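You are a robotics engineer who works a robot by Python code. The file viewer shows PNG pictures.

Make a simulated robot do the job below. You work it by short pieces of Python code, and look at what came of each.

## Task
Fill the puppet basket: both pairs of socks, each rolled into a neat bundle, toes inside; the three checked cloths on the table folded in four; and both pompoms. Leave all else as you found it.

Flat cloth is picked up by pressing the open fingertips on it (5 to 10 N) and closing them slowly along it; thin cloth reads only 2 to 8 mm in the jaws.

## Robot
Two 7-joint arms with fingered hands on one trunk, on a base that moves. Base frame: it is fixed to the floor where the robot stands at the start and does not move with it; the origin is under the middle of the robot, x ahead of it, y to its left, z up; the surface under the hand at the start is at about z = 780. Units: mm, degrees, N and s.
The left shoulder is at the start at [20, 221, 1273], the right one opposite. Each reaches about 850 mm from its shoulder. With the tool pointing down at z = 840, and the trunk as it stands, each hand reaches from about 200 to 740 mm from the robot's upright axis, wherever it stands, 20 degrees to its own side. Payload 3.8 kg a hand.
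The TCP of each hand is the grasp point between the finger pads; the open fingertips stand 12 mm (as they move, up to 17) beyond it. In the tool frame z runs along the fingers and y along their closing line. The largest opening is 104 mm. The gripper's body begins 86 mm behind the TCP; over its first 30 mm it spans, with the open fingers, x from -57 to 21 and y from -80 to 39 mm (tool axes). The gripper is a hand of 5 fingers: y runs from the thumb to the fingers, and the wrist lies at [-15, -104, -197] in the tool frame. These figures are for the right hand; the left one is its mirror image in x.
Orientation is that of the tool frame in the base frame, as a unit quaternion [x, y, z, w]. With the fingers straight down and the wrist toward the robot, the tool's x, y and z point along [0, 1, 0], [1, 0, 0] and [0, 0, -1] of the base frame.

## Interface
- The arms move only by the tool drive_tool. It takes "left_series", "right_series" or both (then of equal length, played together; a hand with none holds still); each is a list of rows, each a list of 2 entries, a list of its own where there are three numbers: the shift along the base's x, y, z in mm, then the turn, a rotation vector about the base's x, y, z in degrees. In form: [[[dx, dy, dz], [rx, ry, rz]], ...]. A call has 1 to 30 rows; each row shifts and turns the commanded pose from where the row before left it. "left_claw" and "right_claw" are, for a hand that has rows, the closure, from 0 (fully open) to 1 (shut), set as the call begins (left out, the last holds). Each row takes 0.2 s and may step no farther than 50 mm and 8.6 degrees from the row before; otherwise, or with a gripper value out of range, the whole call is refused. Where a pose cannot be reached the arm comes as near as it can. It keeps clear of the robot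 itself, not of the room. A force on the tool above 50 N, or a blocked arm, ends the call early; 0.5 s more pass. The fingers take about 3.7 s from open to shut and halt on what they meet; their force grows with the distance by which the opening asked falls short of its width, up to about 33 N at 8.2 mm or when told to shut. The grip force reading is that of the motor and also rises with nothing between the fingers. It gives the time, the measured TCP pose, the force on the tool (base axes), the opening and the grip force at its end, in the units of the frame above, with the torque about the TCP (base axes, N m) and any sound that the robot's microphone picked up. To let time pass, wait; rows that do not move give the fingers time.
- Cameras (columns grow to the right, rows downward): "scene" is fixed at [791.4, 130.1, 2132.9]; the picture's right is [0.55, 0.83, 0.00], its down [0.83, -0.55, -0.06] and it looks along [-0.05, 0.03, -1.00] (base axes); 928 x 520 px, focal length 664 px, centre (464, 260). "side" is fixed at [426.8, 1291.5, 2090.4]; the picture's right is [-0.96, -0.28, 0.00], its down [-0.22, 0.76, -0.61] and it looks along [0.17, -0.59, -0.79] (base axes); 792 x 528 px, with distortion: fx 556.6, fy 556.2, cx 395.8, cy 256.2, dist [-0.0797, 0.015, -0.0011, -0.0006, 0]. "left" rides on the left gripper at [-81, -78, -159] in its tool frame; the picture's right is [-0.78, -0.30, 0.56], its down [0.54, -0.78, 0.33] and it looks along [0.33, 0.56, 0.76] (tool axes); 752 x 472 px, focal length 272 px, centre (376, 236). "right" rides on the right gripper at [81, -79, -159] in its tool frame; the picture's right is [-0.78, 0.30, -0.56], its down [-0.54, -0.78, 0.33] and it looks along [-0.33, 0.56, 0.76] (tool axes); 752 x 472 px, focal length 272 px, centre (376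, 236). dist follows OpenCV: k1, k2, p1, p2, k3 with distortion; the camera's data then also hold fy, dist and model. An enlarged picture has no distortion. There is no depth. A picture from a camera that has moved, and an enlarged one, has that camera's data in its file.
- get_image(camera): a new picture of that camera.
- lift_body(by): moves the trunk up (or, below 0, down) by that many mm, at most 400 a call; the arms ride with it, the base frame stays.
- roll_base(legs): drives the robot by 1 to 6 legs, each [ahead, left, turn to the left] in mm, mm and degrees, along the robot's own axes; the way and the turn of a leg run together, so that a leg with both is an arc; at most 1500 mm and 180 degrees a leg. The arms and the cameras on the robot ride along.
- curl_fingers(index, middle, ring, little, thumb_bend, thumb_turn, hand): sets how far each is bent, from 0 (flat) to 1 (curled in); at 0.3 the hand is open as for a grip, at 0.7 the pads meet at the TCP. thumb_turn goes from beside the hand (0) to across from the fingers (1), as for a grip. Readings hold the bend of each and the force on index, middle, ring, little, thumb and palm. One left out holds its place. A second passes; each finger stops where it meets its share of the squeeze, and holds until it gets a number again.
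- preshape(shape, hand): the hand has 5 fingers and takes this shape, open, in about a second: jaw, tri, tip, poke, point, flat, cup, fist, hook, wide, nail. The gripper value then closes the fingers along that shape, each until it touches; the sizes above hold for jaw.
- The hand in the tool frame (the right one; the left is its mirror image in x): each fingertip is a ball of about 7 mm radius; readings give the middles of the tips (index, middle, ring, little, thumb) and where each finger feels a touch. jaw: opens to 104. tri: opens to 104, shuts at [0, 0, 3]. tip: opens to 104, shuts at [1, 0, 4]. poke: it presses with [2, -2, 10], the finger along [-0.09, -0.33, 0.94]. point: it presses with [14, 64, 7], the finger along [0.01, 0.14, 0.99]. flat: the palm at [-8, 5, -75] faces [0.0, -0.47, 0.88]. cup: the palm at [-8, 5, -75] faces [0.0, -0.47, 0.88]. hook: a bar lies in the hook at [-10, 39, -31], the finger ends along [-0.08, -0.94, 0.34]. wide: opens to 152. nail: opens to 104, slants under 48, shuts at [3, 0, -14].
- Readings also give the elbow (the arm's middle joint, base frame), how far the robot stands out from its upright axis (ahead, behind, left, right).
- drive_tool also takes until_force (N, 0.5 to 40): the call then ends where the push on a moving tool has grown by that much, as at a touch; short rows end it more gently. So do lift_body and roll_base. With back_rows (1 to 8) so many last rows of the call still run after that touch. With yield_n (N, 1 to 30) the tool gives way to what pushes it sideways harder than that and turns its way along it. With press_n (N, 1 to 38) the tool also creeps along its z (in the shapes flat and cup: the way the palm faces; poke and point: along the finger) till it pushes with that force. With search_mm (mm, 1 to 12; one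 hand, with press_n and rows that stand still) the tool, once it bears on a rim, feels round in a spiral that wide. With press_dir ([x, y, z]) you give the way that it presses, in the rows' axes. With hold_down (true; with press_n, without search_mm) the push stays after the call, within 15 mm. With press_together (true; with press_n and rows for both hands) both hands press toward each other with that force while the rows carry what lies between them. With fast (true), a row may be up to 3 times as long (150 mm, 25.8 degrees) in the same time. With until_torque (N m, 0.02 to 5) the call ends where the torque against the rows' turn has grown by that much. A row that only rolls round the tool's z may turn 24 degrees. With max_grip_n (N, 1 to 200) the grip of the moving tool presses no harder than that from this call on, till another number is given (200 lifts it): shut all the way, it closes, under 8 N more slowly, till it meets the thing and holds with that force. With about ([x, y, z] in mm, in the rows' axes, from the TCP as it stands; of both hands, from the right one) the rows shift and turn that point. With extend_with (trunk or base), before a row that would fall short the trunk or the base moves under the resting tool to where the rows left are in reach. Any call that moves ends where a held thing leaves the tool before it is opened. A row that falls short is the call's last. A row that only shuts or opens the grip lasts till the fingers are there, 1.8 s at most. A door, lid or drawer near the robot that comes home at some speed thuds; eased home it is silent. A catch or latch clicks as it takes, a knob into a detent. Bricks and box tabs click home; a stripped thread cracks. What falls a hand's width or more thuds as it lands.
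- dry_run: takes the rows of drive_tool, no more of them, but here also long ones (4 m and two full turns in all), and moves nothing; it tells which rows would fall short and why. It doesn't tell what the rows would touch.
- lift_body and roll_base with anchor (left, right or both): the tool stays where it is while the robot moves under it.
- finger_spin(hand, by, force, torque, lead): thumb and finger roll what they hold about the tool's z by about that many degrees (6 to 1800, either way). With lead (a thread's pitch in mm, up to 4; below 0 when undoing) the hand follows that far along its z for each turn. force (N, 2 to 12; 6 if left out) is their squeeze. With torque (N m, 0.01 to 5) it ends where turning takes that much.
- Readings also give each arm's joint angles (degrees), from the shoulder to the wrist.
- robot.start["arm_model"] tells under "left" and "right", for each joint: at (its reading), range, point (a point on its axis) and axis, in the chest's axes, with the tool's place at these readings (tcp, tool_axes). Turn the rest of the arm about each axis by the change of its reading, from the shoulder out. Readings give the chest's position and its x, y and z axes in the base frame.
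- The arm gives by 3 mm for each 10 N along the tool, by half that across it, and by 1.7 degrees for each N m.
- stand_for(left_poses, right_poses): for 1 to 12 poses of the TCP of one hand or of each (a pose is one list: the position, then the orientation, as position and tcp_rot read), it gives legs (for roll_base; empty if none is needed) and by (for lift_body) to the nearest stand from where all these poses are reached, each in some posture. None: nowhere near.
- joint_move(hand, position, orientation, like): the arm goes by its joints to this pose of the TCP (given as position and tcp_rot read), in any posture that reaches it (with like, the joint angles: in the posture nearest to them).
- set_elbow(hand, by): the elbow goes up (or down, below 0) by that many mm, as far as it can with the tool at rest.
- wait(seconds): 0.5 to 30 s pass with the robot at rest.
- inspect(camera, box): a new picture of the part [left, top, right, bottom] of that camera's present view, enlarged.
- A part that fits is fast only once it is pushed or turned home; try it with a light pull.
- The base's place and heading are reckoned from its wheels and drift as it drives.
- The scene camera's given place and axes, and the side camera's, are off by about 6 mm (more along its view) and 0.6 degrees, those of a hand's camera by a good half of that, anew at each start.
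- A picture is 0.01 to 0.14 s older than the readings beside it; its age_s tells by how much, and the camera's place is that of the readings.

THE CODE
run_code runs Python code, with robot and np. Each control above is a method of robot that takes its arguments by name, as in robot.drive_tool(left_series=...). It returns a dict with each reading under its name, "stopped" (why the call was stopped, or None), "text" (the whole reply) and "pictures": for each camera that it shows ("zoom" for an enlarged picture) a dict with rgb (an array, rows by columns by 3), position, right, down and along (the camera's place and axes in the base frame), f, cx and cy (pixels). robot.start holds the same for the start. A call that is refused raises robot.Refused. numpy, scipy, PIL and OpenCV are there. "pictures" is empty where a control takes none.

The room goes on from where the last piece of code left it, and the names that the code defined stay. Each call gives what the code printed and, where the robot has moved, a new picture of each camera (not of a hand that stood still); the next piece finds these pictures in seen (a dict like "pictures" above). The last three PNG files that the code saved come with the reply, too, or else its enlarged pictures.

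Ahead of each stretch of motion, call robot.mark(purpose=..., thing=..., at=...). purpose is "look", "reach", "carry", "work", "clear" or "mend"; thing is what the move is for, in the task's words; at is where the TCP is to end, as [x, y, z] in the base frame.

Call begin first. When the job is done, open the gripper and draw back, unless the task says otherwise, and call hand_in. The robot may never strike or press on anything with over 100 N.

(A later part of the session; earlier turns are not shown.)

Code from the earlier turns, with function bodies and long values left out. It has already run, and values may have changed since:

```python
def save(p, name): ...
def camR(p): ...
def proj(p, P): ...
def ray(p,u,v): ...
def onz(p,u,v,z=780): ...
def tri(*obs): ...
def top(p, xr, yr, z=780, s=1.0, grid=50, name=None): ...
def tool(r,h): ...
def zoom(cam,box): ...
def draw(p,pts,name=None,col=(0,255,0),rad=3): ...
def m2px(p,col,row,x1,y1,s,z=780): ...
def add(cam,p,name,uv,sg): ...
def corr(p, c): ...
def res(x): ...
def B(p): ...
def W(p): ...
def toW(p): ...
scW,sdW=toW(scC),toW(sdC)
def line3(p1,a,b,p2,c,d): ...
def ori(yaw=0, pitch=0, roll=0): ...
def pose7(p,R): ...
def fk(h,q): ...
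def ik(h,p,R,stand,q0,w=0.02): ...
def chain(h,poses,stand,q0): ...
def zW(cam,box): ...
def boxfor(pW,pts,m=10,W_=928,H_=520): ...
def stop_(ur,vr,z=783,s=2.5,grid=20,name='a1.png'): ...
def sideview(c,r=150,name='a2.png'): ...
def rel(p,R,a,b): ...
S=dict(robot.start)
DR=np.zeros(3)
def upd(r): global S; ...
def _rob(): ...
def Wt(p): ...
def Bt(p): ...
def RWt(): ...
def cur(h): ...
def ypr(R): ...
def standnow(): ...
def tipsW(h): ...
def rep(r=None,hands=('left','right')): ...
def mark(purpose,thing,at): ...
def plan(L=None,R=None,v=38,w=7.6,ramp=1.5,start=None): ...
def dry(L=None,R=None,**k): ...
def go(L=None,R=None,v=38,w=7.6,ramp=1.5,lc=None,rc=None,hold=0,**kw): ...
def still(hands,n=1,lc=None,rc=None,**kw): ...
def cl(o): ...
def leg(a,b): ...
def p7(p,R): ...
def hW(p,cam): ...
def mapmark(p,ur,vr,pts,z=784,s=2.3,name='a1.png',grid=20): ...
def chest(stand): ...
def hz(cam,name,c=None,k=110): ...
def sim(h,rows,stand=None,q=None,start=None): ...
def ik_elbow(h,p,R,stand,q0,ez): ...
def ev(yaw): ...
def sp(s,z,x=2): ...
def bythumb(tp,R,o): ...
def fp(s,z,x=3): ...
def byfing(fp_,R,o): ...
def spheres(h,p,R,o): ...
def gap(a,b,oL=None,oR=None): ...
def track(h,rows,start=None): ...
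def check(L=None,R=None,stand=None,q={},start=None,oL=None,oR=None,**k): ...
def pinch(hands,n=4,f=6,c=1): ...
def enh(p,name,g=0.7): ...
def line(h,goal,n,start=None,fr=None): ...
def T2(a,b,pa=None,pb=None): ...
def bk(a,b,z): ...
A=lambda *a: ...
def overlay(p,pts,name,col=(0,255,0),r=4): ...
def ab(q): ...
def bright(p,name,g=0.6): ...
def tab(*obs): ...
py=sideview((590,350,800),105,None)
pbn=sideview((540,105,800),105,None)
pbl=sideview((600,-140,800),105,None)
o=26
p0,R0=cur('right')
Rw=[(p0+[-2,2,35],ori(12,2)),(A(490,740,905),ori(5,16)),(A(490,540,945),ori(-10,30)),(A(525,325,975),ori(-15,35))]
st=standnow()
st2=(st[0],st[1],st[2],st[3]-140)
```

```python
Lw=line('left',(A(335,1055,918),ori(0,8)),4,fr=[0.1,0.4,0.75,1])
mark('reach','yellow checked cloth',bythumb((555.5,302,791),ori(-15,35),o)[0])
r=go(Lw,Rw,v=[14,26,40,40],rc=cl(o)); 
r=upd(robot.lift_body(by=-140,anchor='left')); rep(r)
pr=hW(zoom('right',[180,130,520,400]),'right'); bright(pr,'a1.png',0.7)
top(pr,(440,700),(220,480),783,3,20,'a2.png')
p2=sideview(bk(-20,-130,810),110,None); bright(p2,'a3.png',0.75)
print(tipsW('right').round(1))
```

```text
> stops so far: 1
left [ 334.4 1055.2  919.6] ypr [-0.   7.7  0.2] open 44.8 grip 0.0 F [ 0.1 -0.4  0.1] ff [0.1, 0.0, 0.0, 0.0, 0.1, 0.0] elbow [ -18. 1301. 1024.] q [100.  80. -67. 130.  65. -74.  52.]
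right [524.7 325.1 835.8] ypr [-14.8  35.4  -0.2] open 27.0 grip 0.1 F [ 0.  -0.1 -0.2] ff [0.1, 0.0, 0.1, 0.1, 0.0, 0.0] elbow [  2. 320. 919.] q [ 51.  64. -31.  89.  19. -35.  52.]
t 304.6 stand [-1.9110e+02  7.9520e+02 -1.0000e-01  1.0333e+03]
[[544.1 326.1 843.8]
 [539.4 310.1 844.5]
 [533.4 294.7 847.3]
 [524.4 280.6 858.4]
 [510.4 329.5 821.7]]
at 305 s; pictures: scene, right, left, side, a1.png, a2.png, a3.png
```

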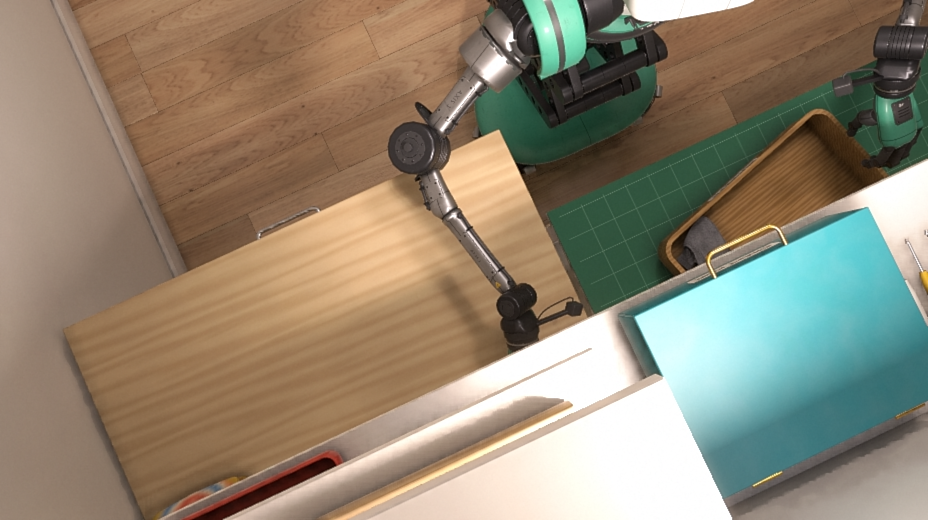

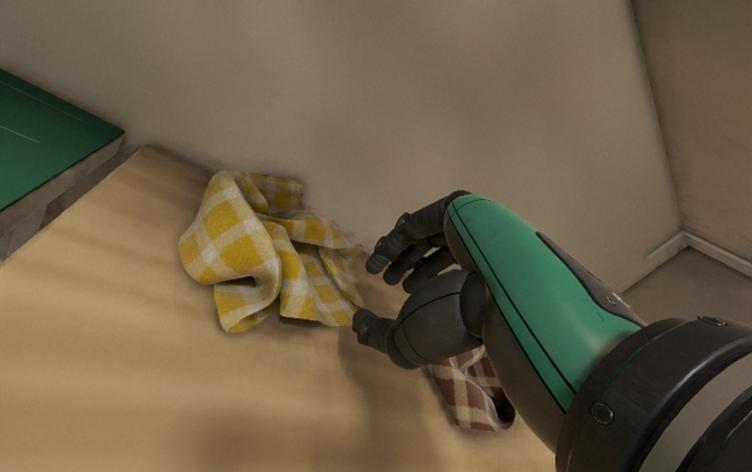

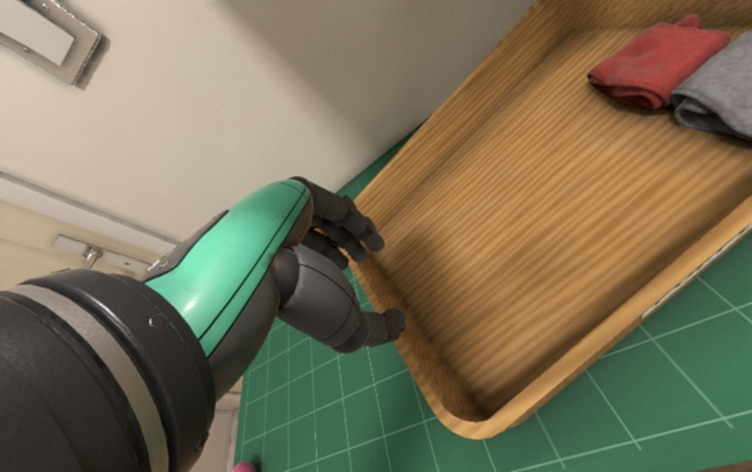

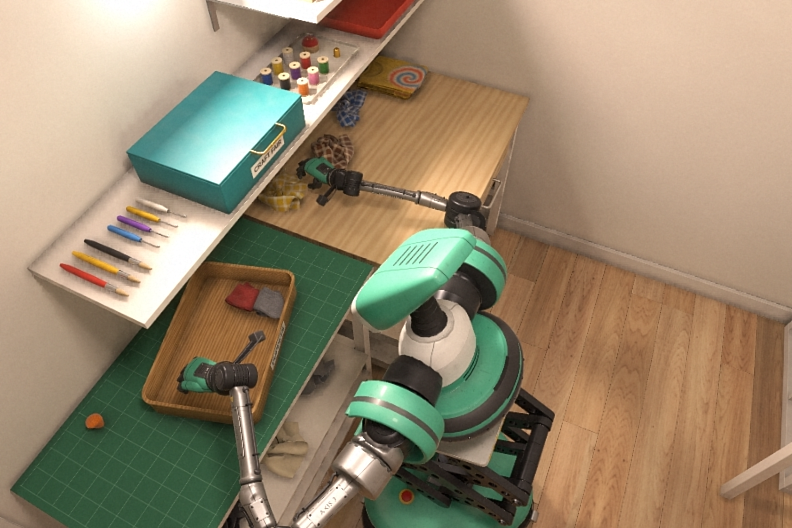

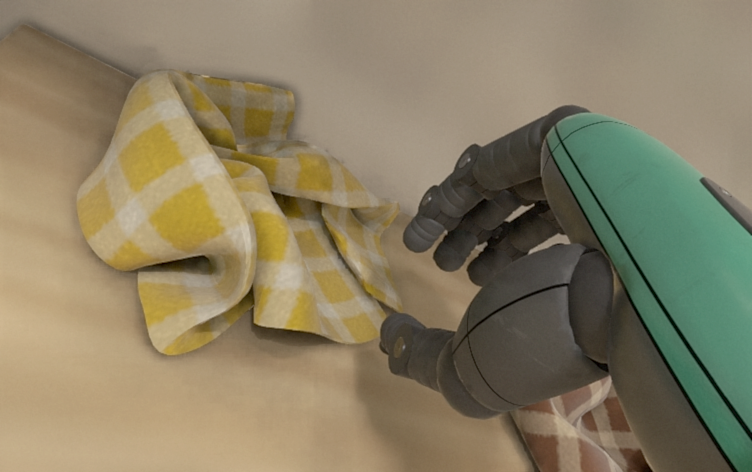

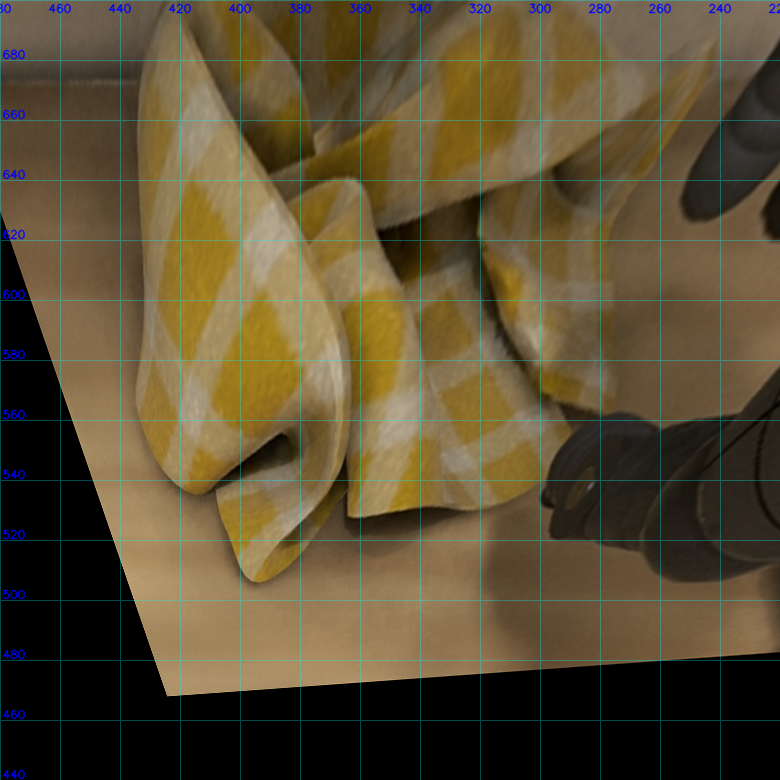

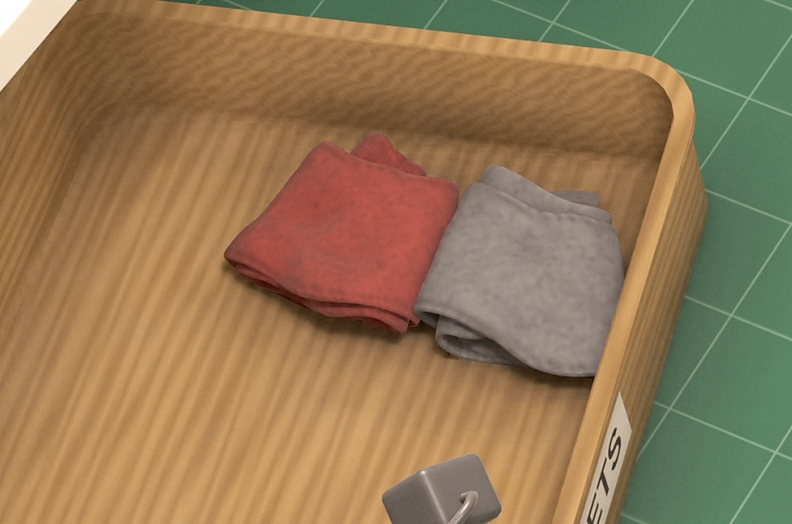

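```python
o=26
Rw=[bythumb((545,309,812),ori(-15,35),o),bythumb((553,304,795),ori(-15,35),o)]
print(check(None,Rw,v=14))
r=go(None,Rw,v=14)
r=still(['right'],3,press_n=4,press_dir=[0,0,-1]); rep(r,['right']); print(tipsW('right').round(1))
pr=hW(zoom('right',[220,170,500,400]),'right'); bright(pr,'a1.png',0.7)
p2=sideview((560,320,790),80,None); bright(p2,'a3.png',0.7)
```

```text
right 6 rows err 0.0 0.0 elbow v min 326.0 z min 910.0 wrist v min 337.0 z min 911.0 cam z min 894.0   
   q min [ 51.  53. -38.  68.  20. -34.  41.] max [ 59.  61. -34.  84.  24. -27.  50.] end [ 59.  53. -38.  68.  23. -27.  41.]
hand gap 529
True
  > right joints allow a turn about the tool's z of: [110.0, -10.0]
  > stops so far: 1
right [568.1 300.8 804.4] ypr [-14.9  34.8  -0. ] open 26.2 grip 0.0 F [-0.6  0.4  2.7] ff [0.1, 0.0, 0.1, 0.1, 0.0, 0.1] elbow [ 44. 346. 904.] q [ 60.  55. -36.  71.  23. -28.  42.]
t 307.5 stand [-1.9110e+02  7.9520e+02 -1.0000e-01  1.0334e+03]
[[587.6 301.8 812.2]
 [582.8 285.8 812.8]
 [576.9 270.4 815.6]
 [568.  256.2 826.8]
 [554.2 304.  791.1]]
at 307 s; pictures: scene, right, side, a1.png, a3.png
```

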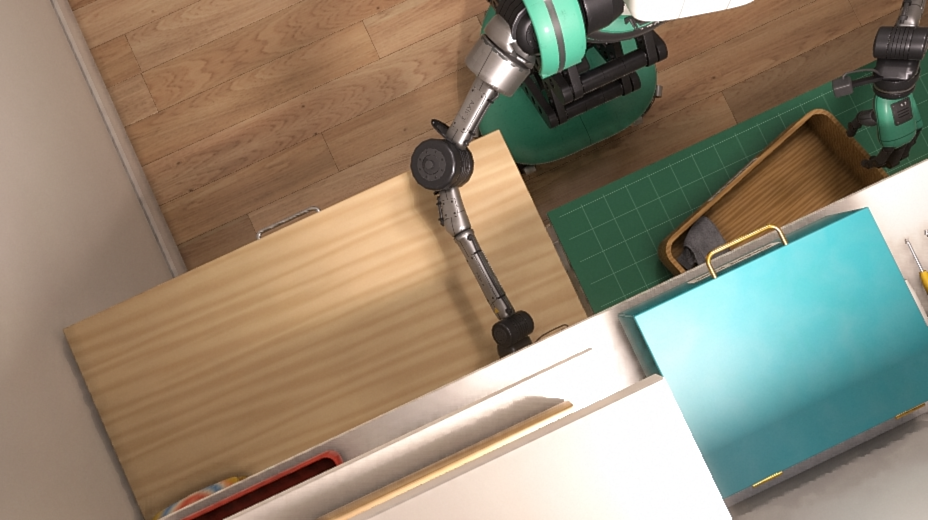

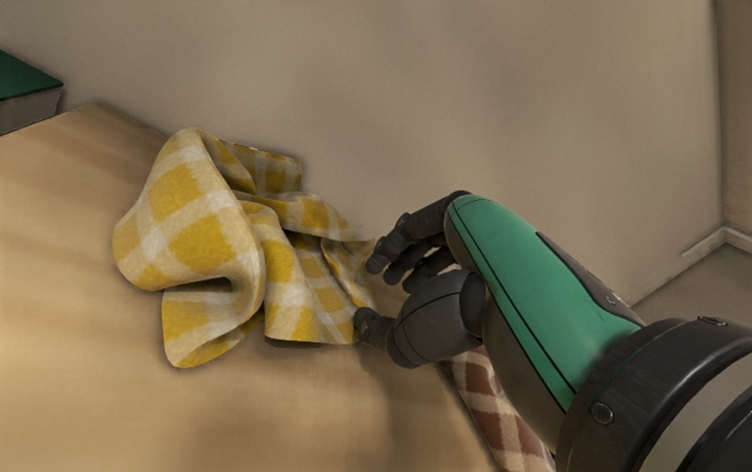

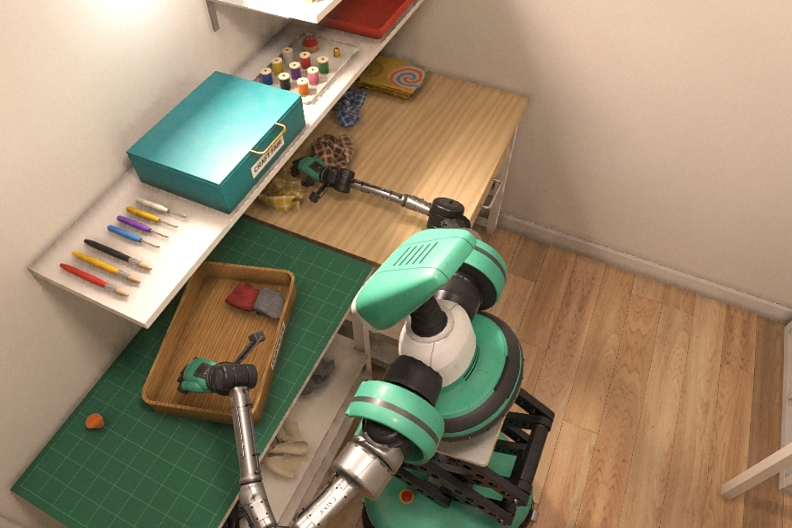

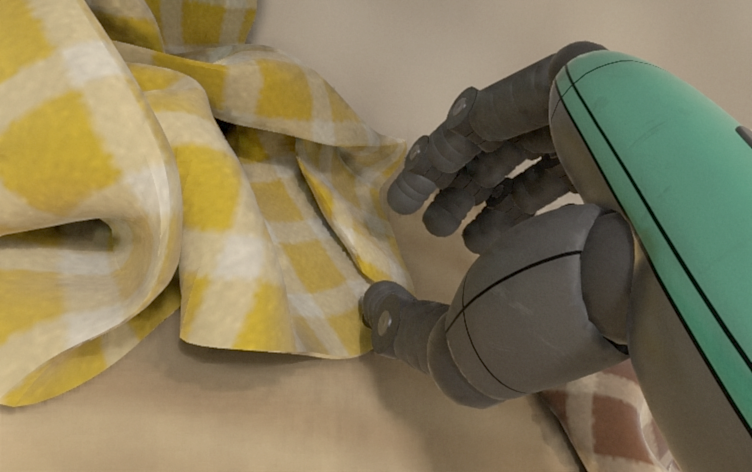

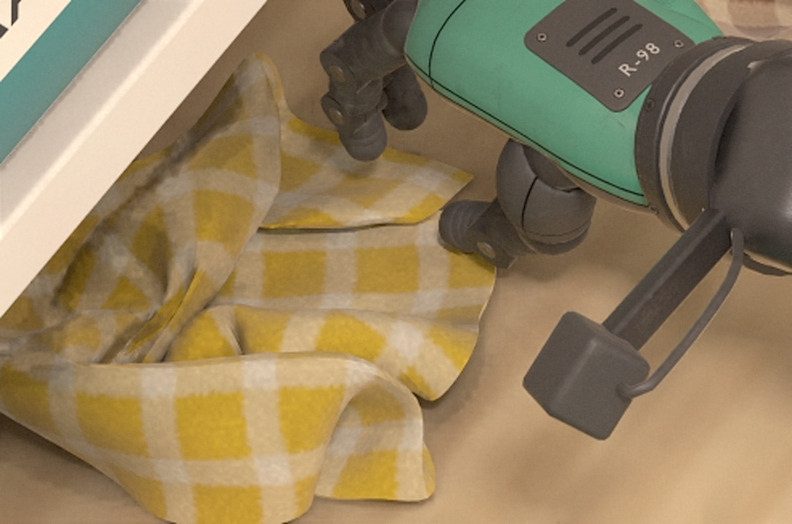

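```python
z0=tipsW('right')[4,2]
Rw=[bythumb((430,318,z0),ori(-8,25),o),bythumb((290,315,z0),ori(5,12),o)]
print(check(None,Rw,v=22))
mark('work','yellow checked cloth',Rw[-1][0])
r=go(None,Rw,v=22,press_n=4,press_dir=[0,0,-1]); rep(r,['right']); print(tipsW('right').round(1))
pr=hW(zoom('right',[130,60,530,400]),'right'); bright(pr,'a1.png',0.8)
p2=sideview((430,340,790),170,None); bright(p2,'a3.png',0.8)
```

```text
right 14 rows err 0.0 0.0 elbow v min 281.0 z min 909.0 wrist v min 289.0 z min 909.0 cam z min 891.0   
   q min [ 39.  54. -53.  69.  24. -30.   1.] max [ 58. 110. -38. 111.  99. -16.  44.] end [ 44. 110. -53. 111.  99. -17.   1.]
hand gap 538
True
  > right hand out of reach, approached as far as the arm can: row 12 (row 12: the arm can't take that pose from this posture; short by 3.0 mm and 0.0 degrees)
  > right joints allow a turn about the tool's z of: [0.0, 0.0]
  > stops so far: 1
right [340.1 316.3 800.5] ypr [ 2.  15.1 -0.4] open 25.5 grip 0.0 F [ 0.4 -0.4  5.2] ff [0.0, 0.0, 0.1, 0.0, 0.0, 0.0] elbow [ -86.  310. 1146.] q [ 23. 118. -37. 110.  86.  -3.  25.]
t 310.5 stand [-1.9110e+02  7.9520e+02 -1.0000e-01  1.0333e+03]
[[360.  322.9 801.5]
 [360.3 306.2 802.4]
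 [360.1 289.9 805.7]
 [359.8 273.9 818. ]
 [319.9 314.4 790.2]]
at 311 s; pictures: scene, right, side, a1.png, a3.png
```

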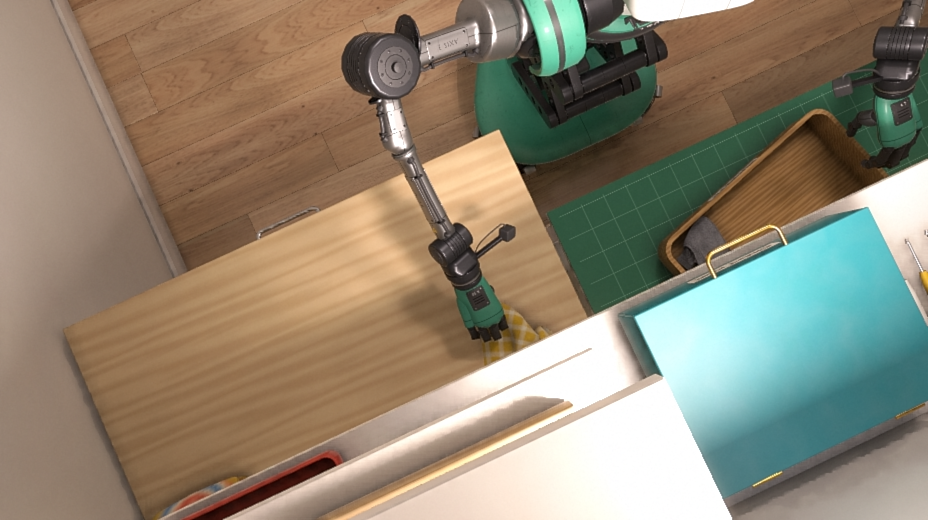

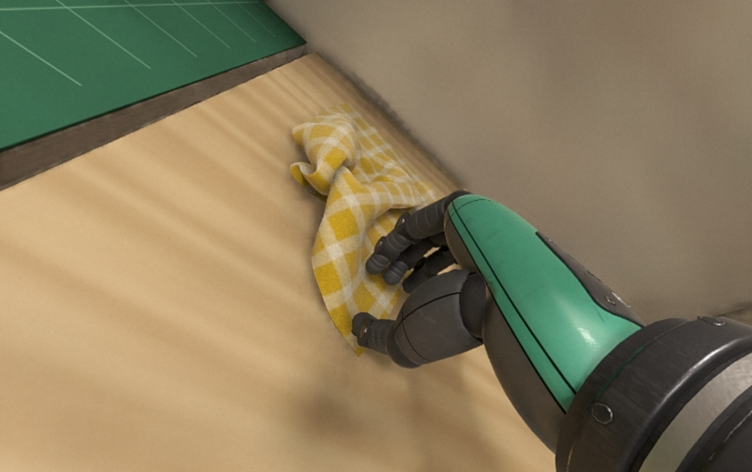

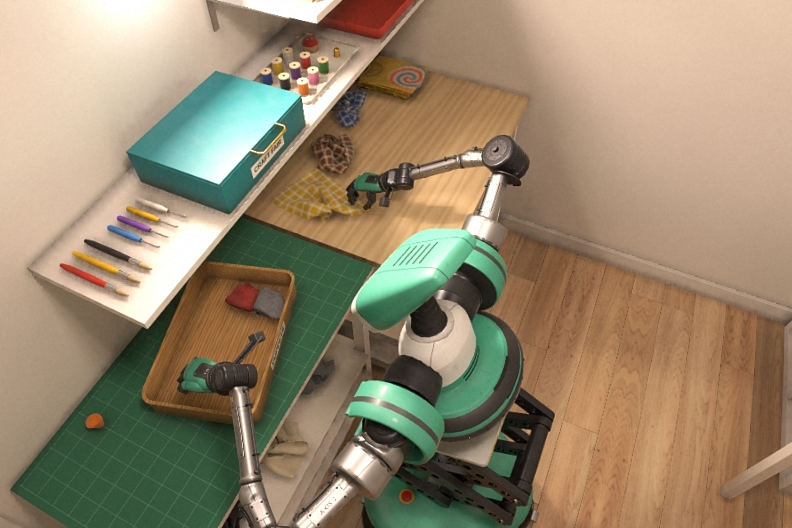

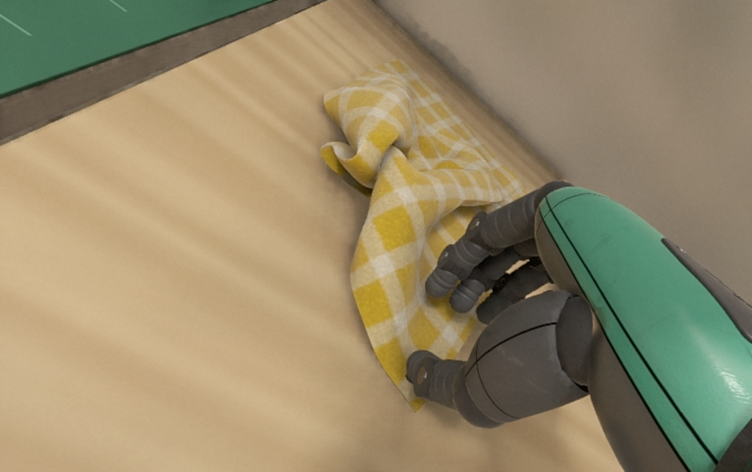

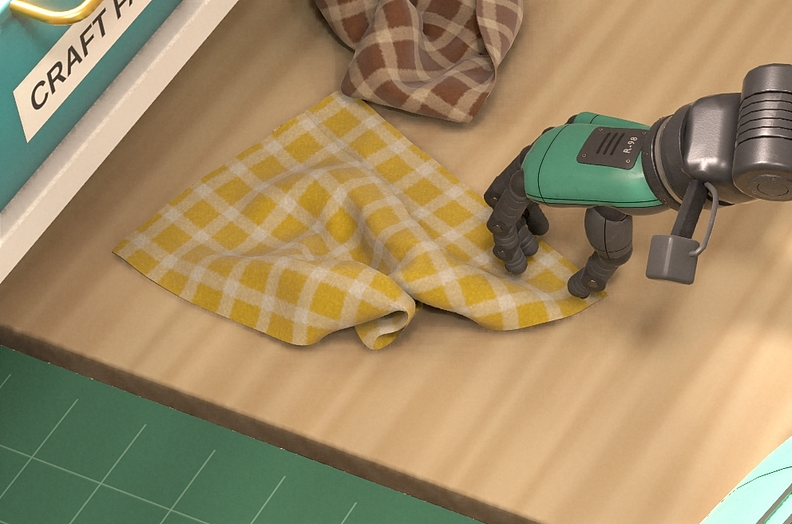

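```python
top(p2,(270,690),(140,500),782,2.2,20,'a1.png')
print([onz(p2,*q,782).round() for q in [(607,295),(340,92),(112,250)]])
p3=sideview((460,400,790),60,None); bright(p3,'a3.png',0.8)
pr=hW(zoom('right',[270,90,400,220]),'right'); bright(pr,'a2.png',0.8)
```

```text
[array([301., 301., 782.]), array([551., 207., 782.]), array([613., 400., 782.])]
at 311 s; pictures: a1.png, a3.png, a2.png
```

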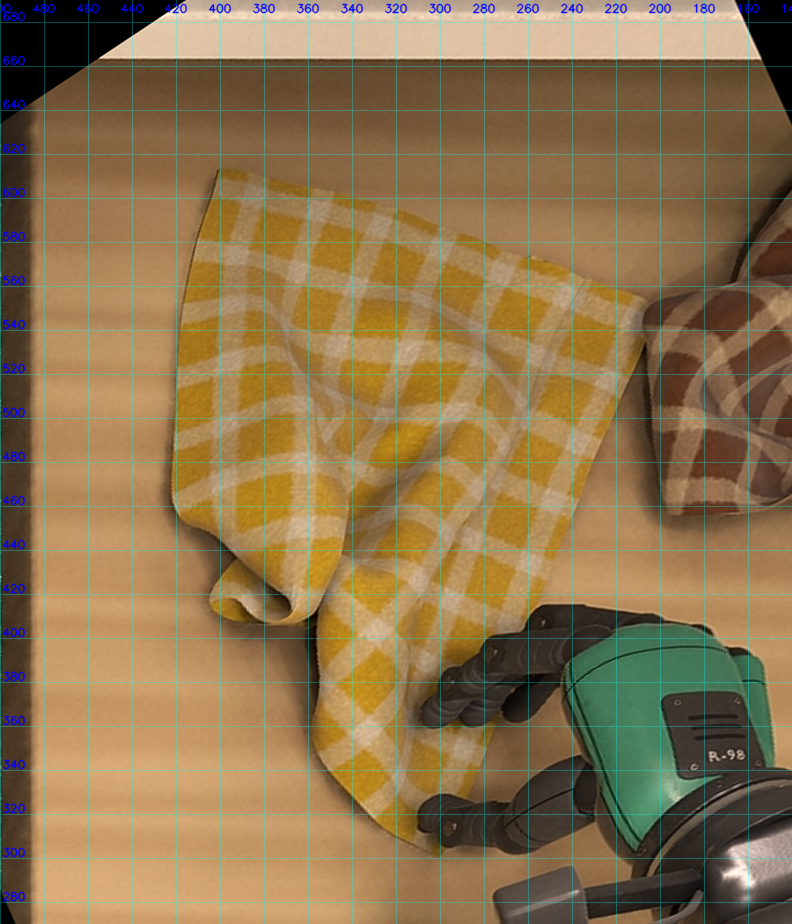

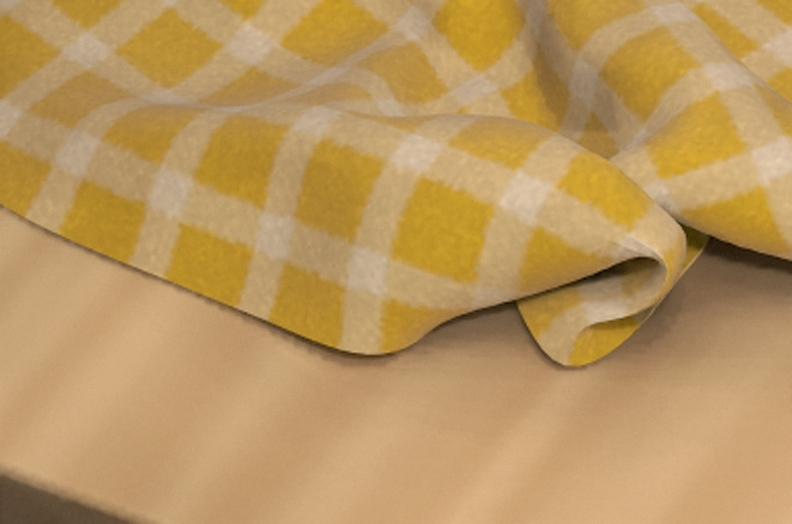

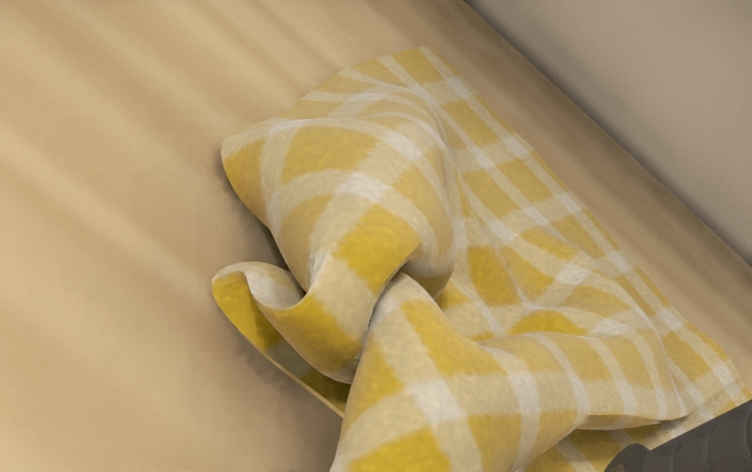

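```python
mark('work','yellow checked cloth',(225,-10,800))
r=still(['right'],1,press_n=4,press_dir=[0,0,-1],hold_down=True)
s0=standnow(); s1=(-315,740,0,s0[3]); s2=(-315,470,0,s0[3])
r=upd(robot.roll_base(legs=[leg(s0,s1),leg(s1,s2)])); rep(r); print(tipsW('right').round(1))
p2=sideview((280,150,790),230,None); bright(p2,'a3.png',0.9)
p1=stop_((20,440),(-80,400),z=782,s=2,grid=20,name='a1.png')
```

```text
> stops so far: 1
left [210.1 737.9 918.6] ypr [0.6 7.9 0.1] open 44.8 grip 0.0 F [-0.2 -0.5  0.2] ff [0.1, 0.0, 0.0, 0.0, 0.0, 0.0] elbow [-145.  979. 1023.] q [100.  80. -67. 131.  64. -74.  52.]
right [223.4  -0.8 799.8] ypr [ 2.6 15.  -0. ] open 27.7 grip 0.0 F [0.4 1.1 2.6] ff [0.0, 0.0, 0.0, 0.0, 0.1, 0.1] elbow [-205.  -14. 1140.] q [ 25. 117. -38. 110.  90.  -4.  20.]
t 314.5 stand [-3.1050e+02  4.7560e+02  6.0000e-01  1.0328e+03]
[[243.2   6.1 800.8]
 [243.7 -10.6 801.6]
 [243.7 -27.  804.8]
 [243.6 -43.  817. ]
 [203.5  -1.8 792. ]]
at 314 s; pictures: scene, right, left, side, a3.png, a1.png
```

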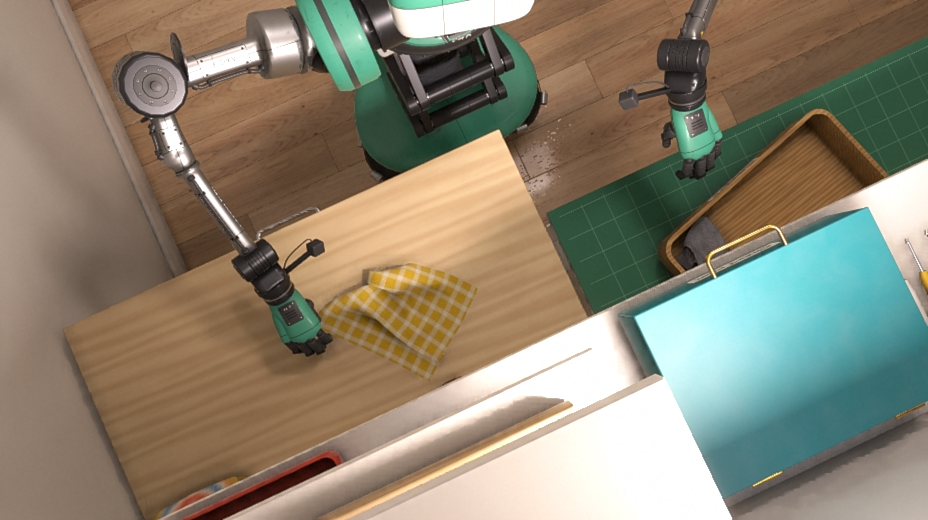

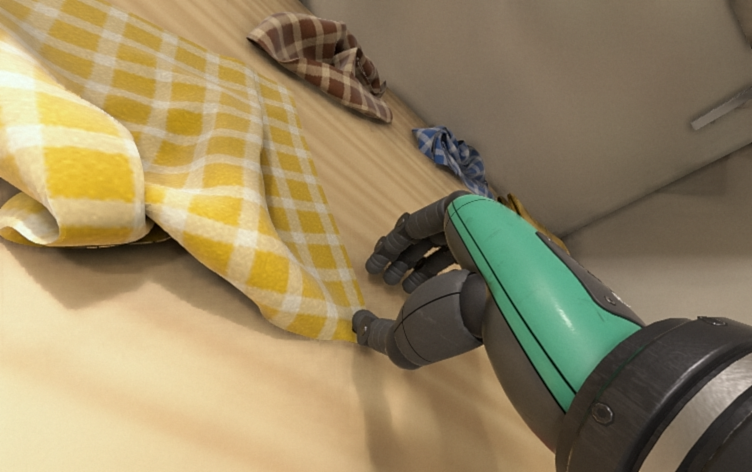

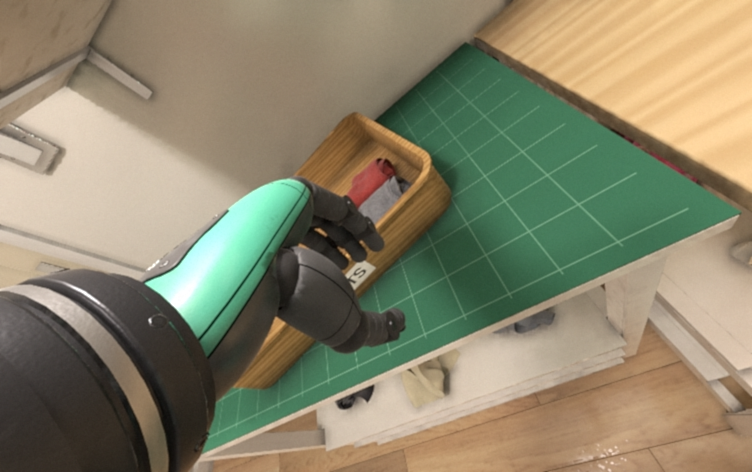

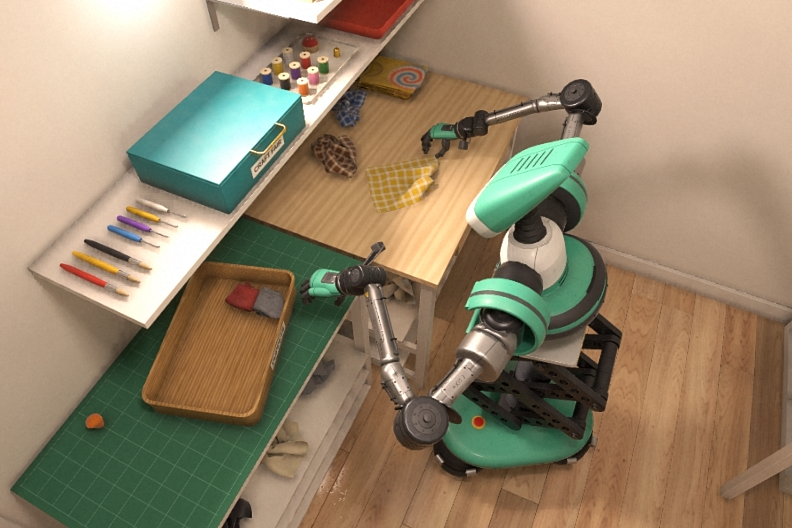

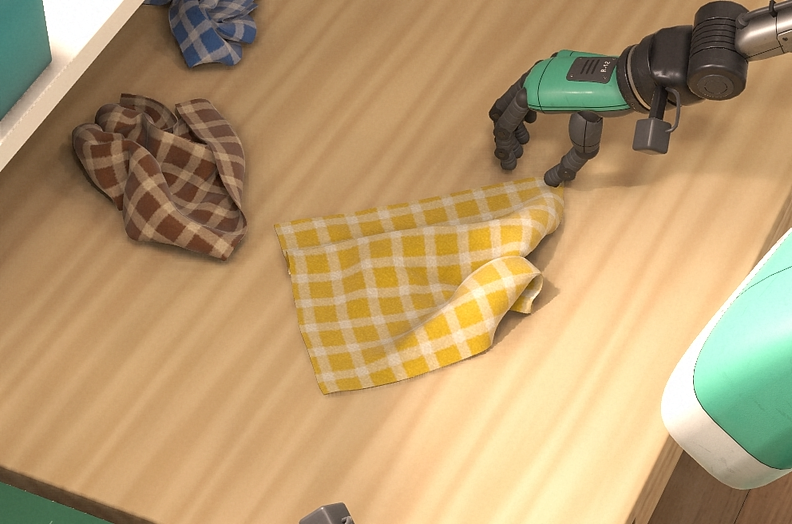

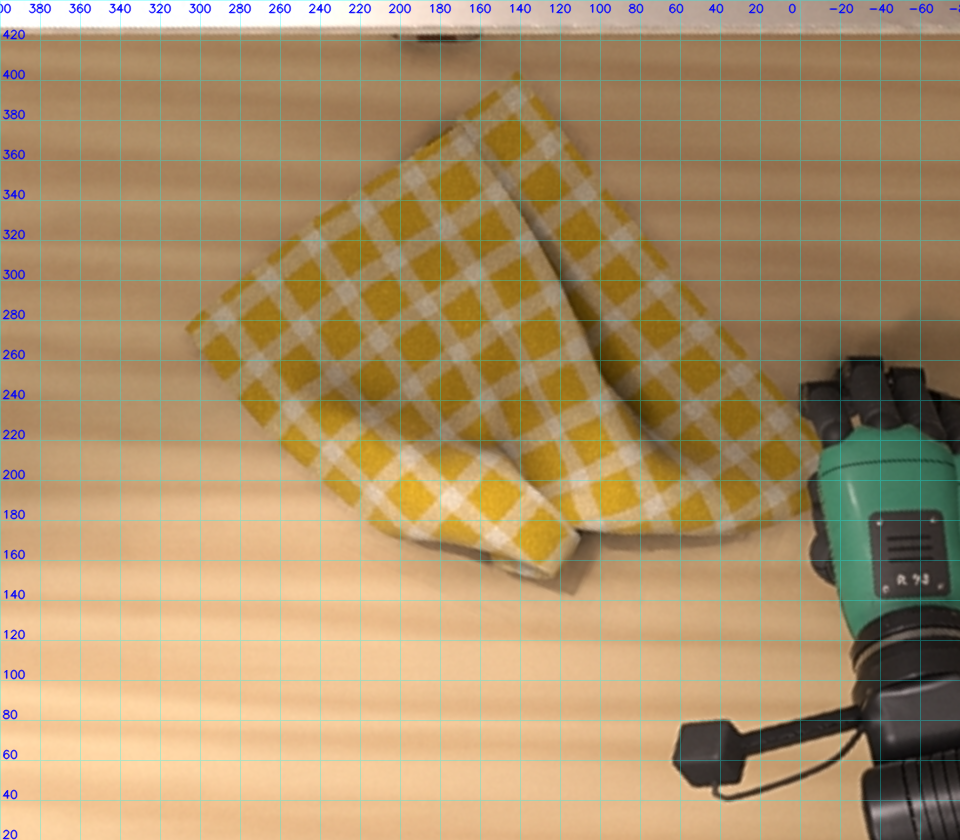

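```python
def tipcheck(h,r=55):
    t=tipsW(h); c=t[[0,4]].mean(0)
    a=sideview(c,r,None); overlay(a,t,'a1.png',r=6)
    uv=proj(scW,c); k=r/np.linalg.norm(c-scW['position'])*664
    b=zW('scene',[max(0,uv[0]-k*1.78),max(0,uv[1]-k),uv[0]+k*1.78,uv[1]+k]); overlay(b,t,'a2.png',r=6); return a,b
a_,b_=tipcheck('right'); print(DR)
pr=hW(zoom('right',[0,0,752,472]),'right'); top(pr,(120,440),(-60,330),782,2.4,20,'a3.png')
```

```text
[ 0. -2.  0.]
at 314 s; pictures: a1.png, a2.png, a3.png
```

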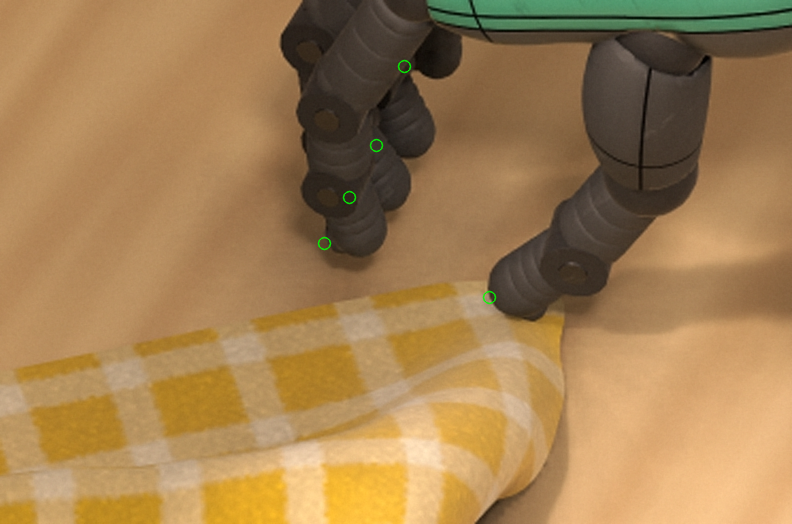

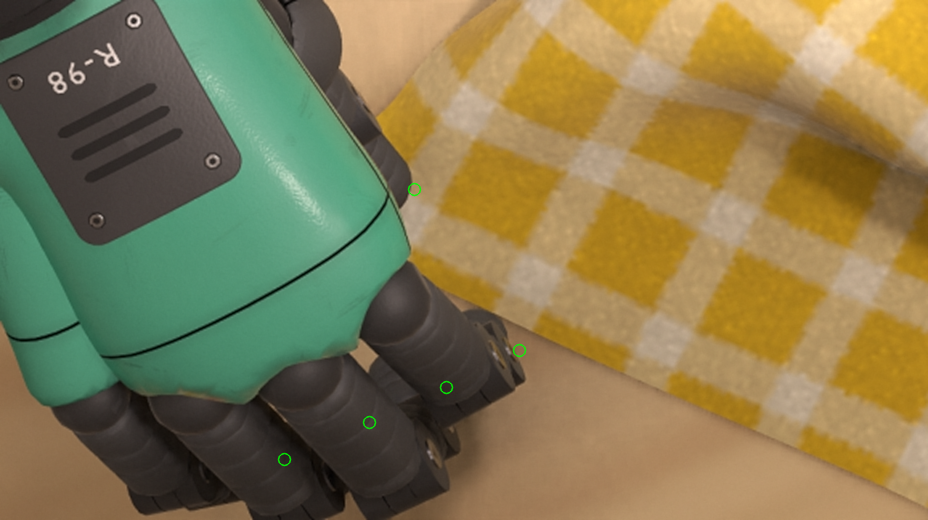

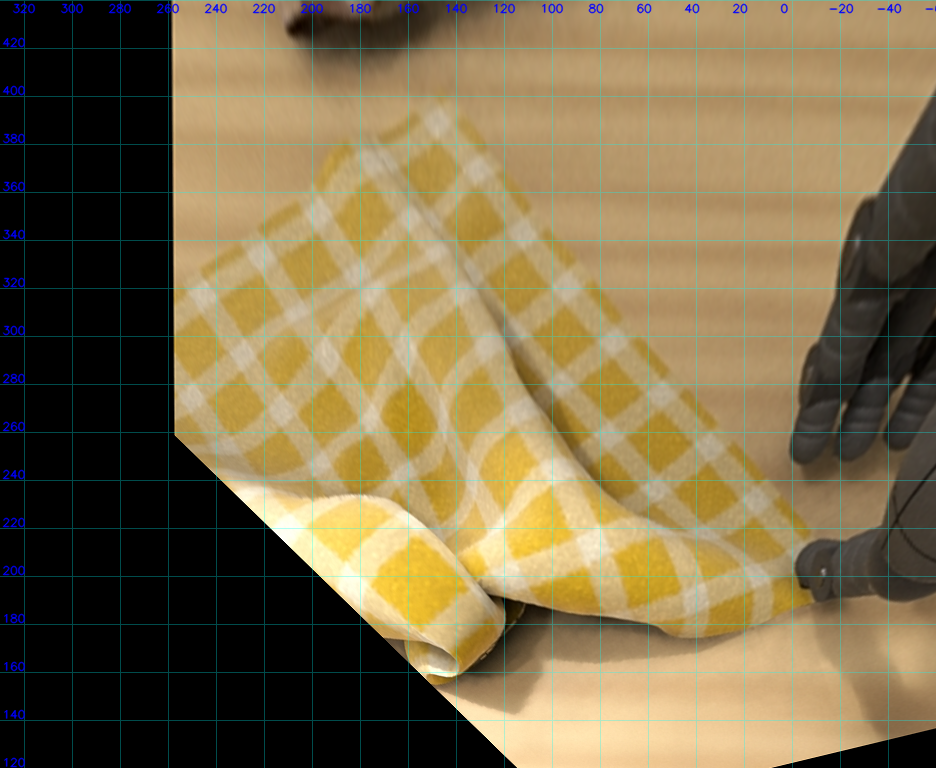

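```python
DR=np.array([-4.,-6.,0.])
p0,R0=cur('right')
mark('reach','yellow checked cloth',(207,-8,795))
r=go(None,[(p0+[0,0,30],ori(-6,12))],v=20); rep(r,['right'])
s0=standnow(); s1=(-303,175,0,s0[3])
r=upd(robot.roll_base(legs=[leg(s0,s1)],anchor='right')); rep(r)
a_,b_=tipcheck('right')
p1=stop_((20,440),(-80,400),z=782,s=2,grid=20,name='a3.png')
```

```text
> right joints allow a turn about the tool's z of: [150.0, 0.0]
  > stops so far: 1
right [219.3  -5.  829.9] ypr [-6.  12.1  0.1] open 27.0 grip 0.0 F [-0.2  0.3 -0.3] ff [0.0, 0.0, 0.0, 0.1, 0.0, 0.1] elbow [-225.  -20. 1135.] q [ 34. 116. -37. 114.  73. -19.  42.]
t 315.5 stand [-3.1450e+02  4.7160e+02  6.0000e-01  1.0323e+03]
  > stops so far: 1
left [221.  430.7 917.9] ypr [-0.1  7.8  0.3] open 44.8 grip 0.0 F [-0.3 -0.5  0.4] ff [0.0, 0.0, 0.0, 0.0, 0.0, 0.0] elbow [-131.  676. 1022.] q [100.  80. -67. 131.  64. -74.  52.]
right [219.8  -6.2 829.6] ypr [-6.4 12.1 -0.1] open 27.0 grip 0.1 F [-0.2  0.2 -0.3] ff [0.0, 0.0, 0.0, 0.1, 0.0, 0.0] elbow [ -79. -269.  877.] q [ 53.  52. -38. 136.  25. -92.  60.]
t 322.0 stand [-3.051e+02  1.720e+02 -2.000e-01  1.032e+03]
at 322 s; pictures: scene, right, left, side, a1.png, a2.png, a3.png
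```

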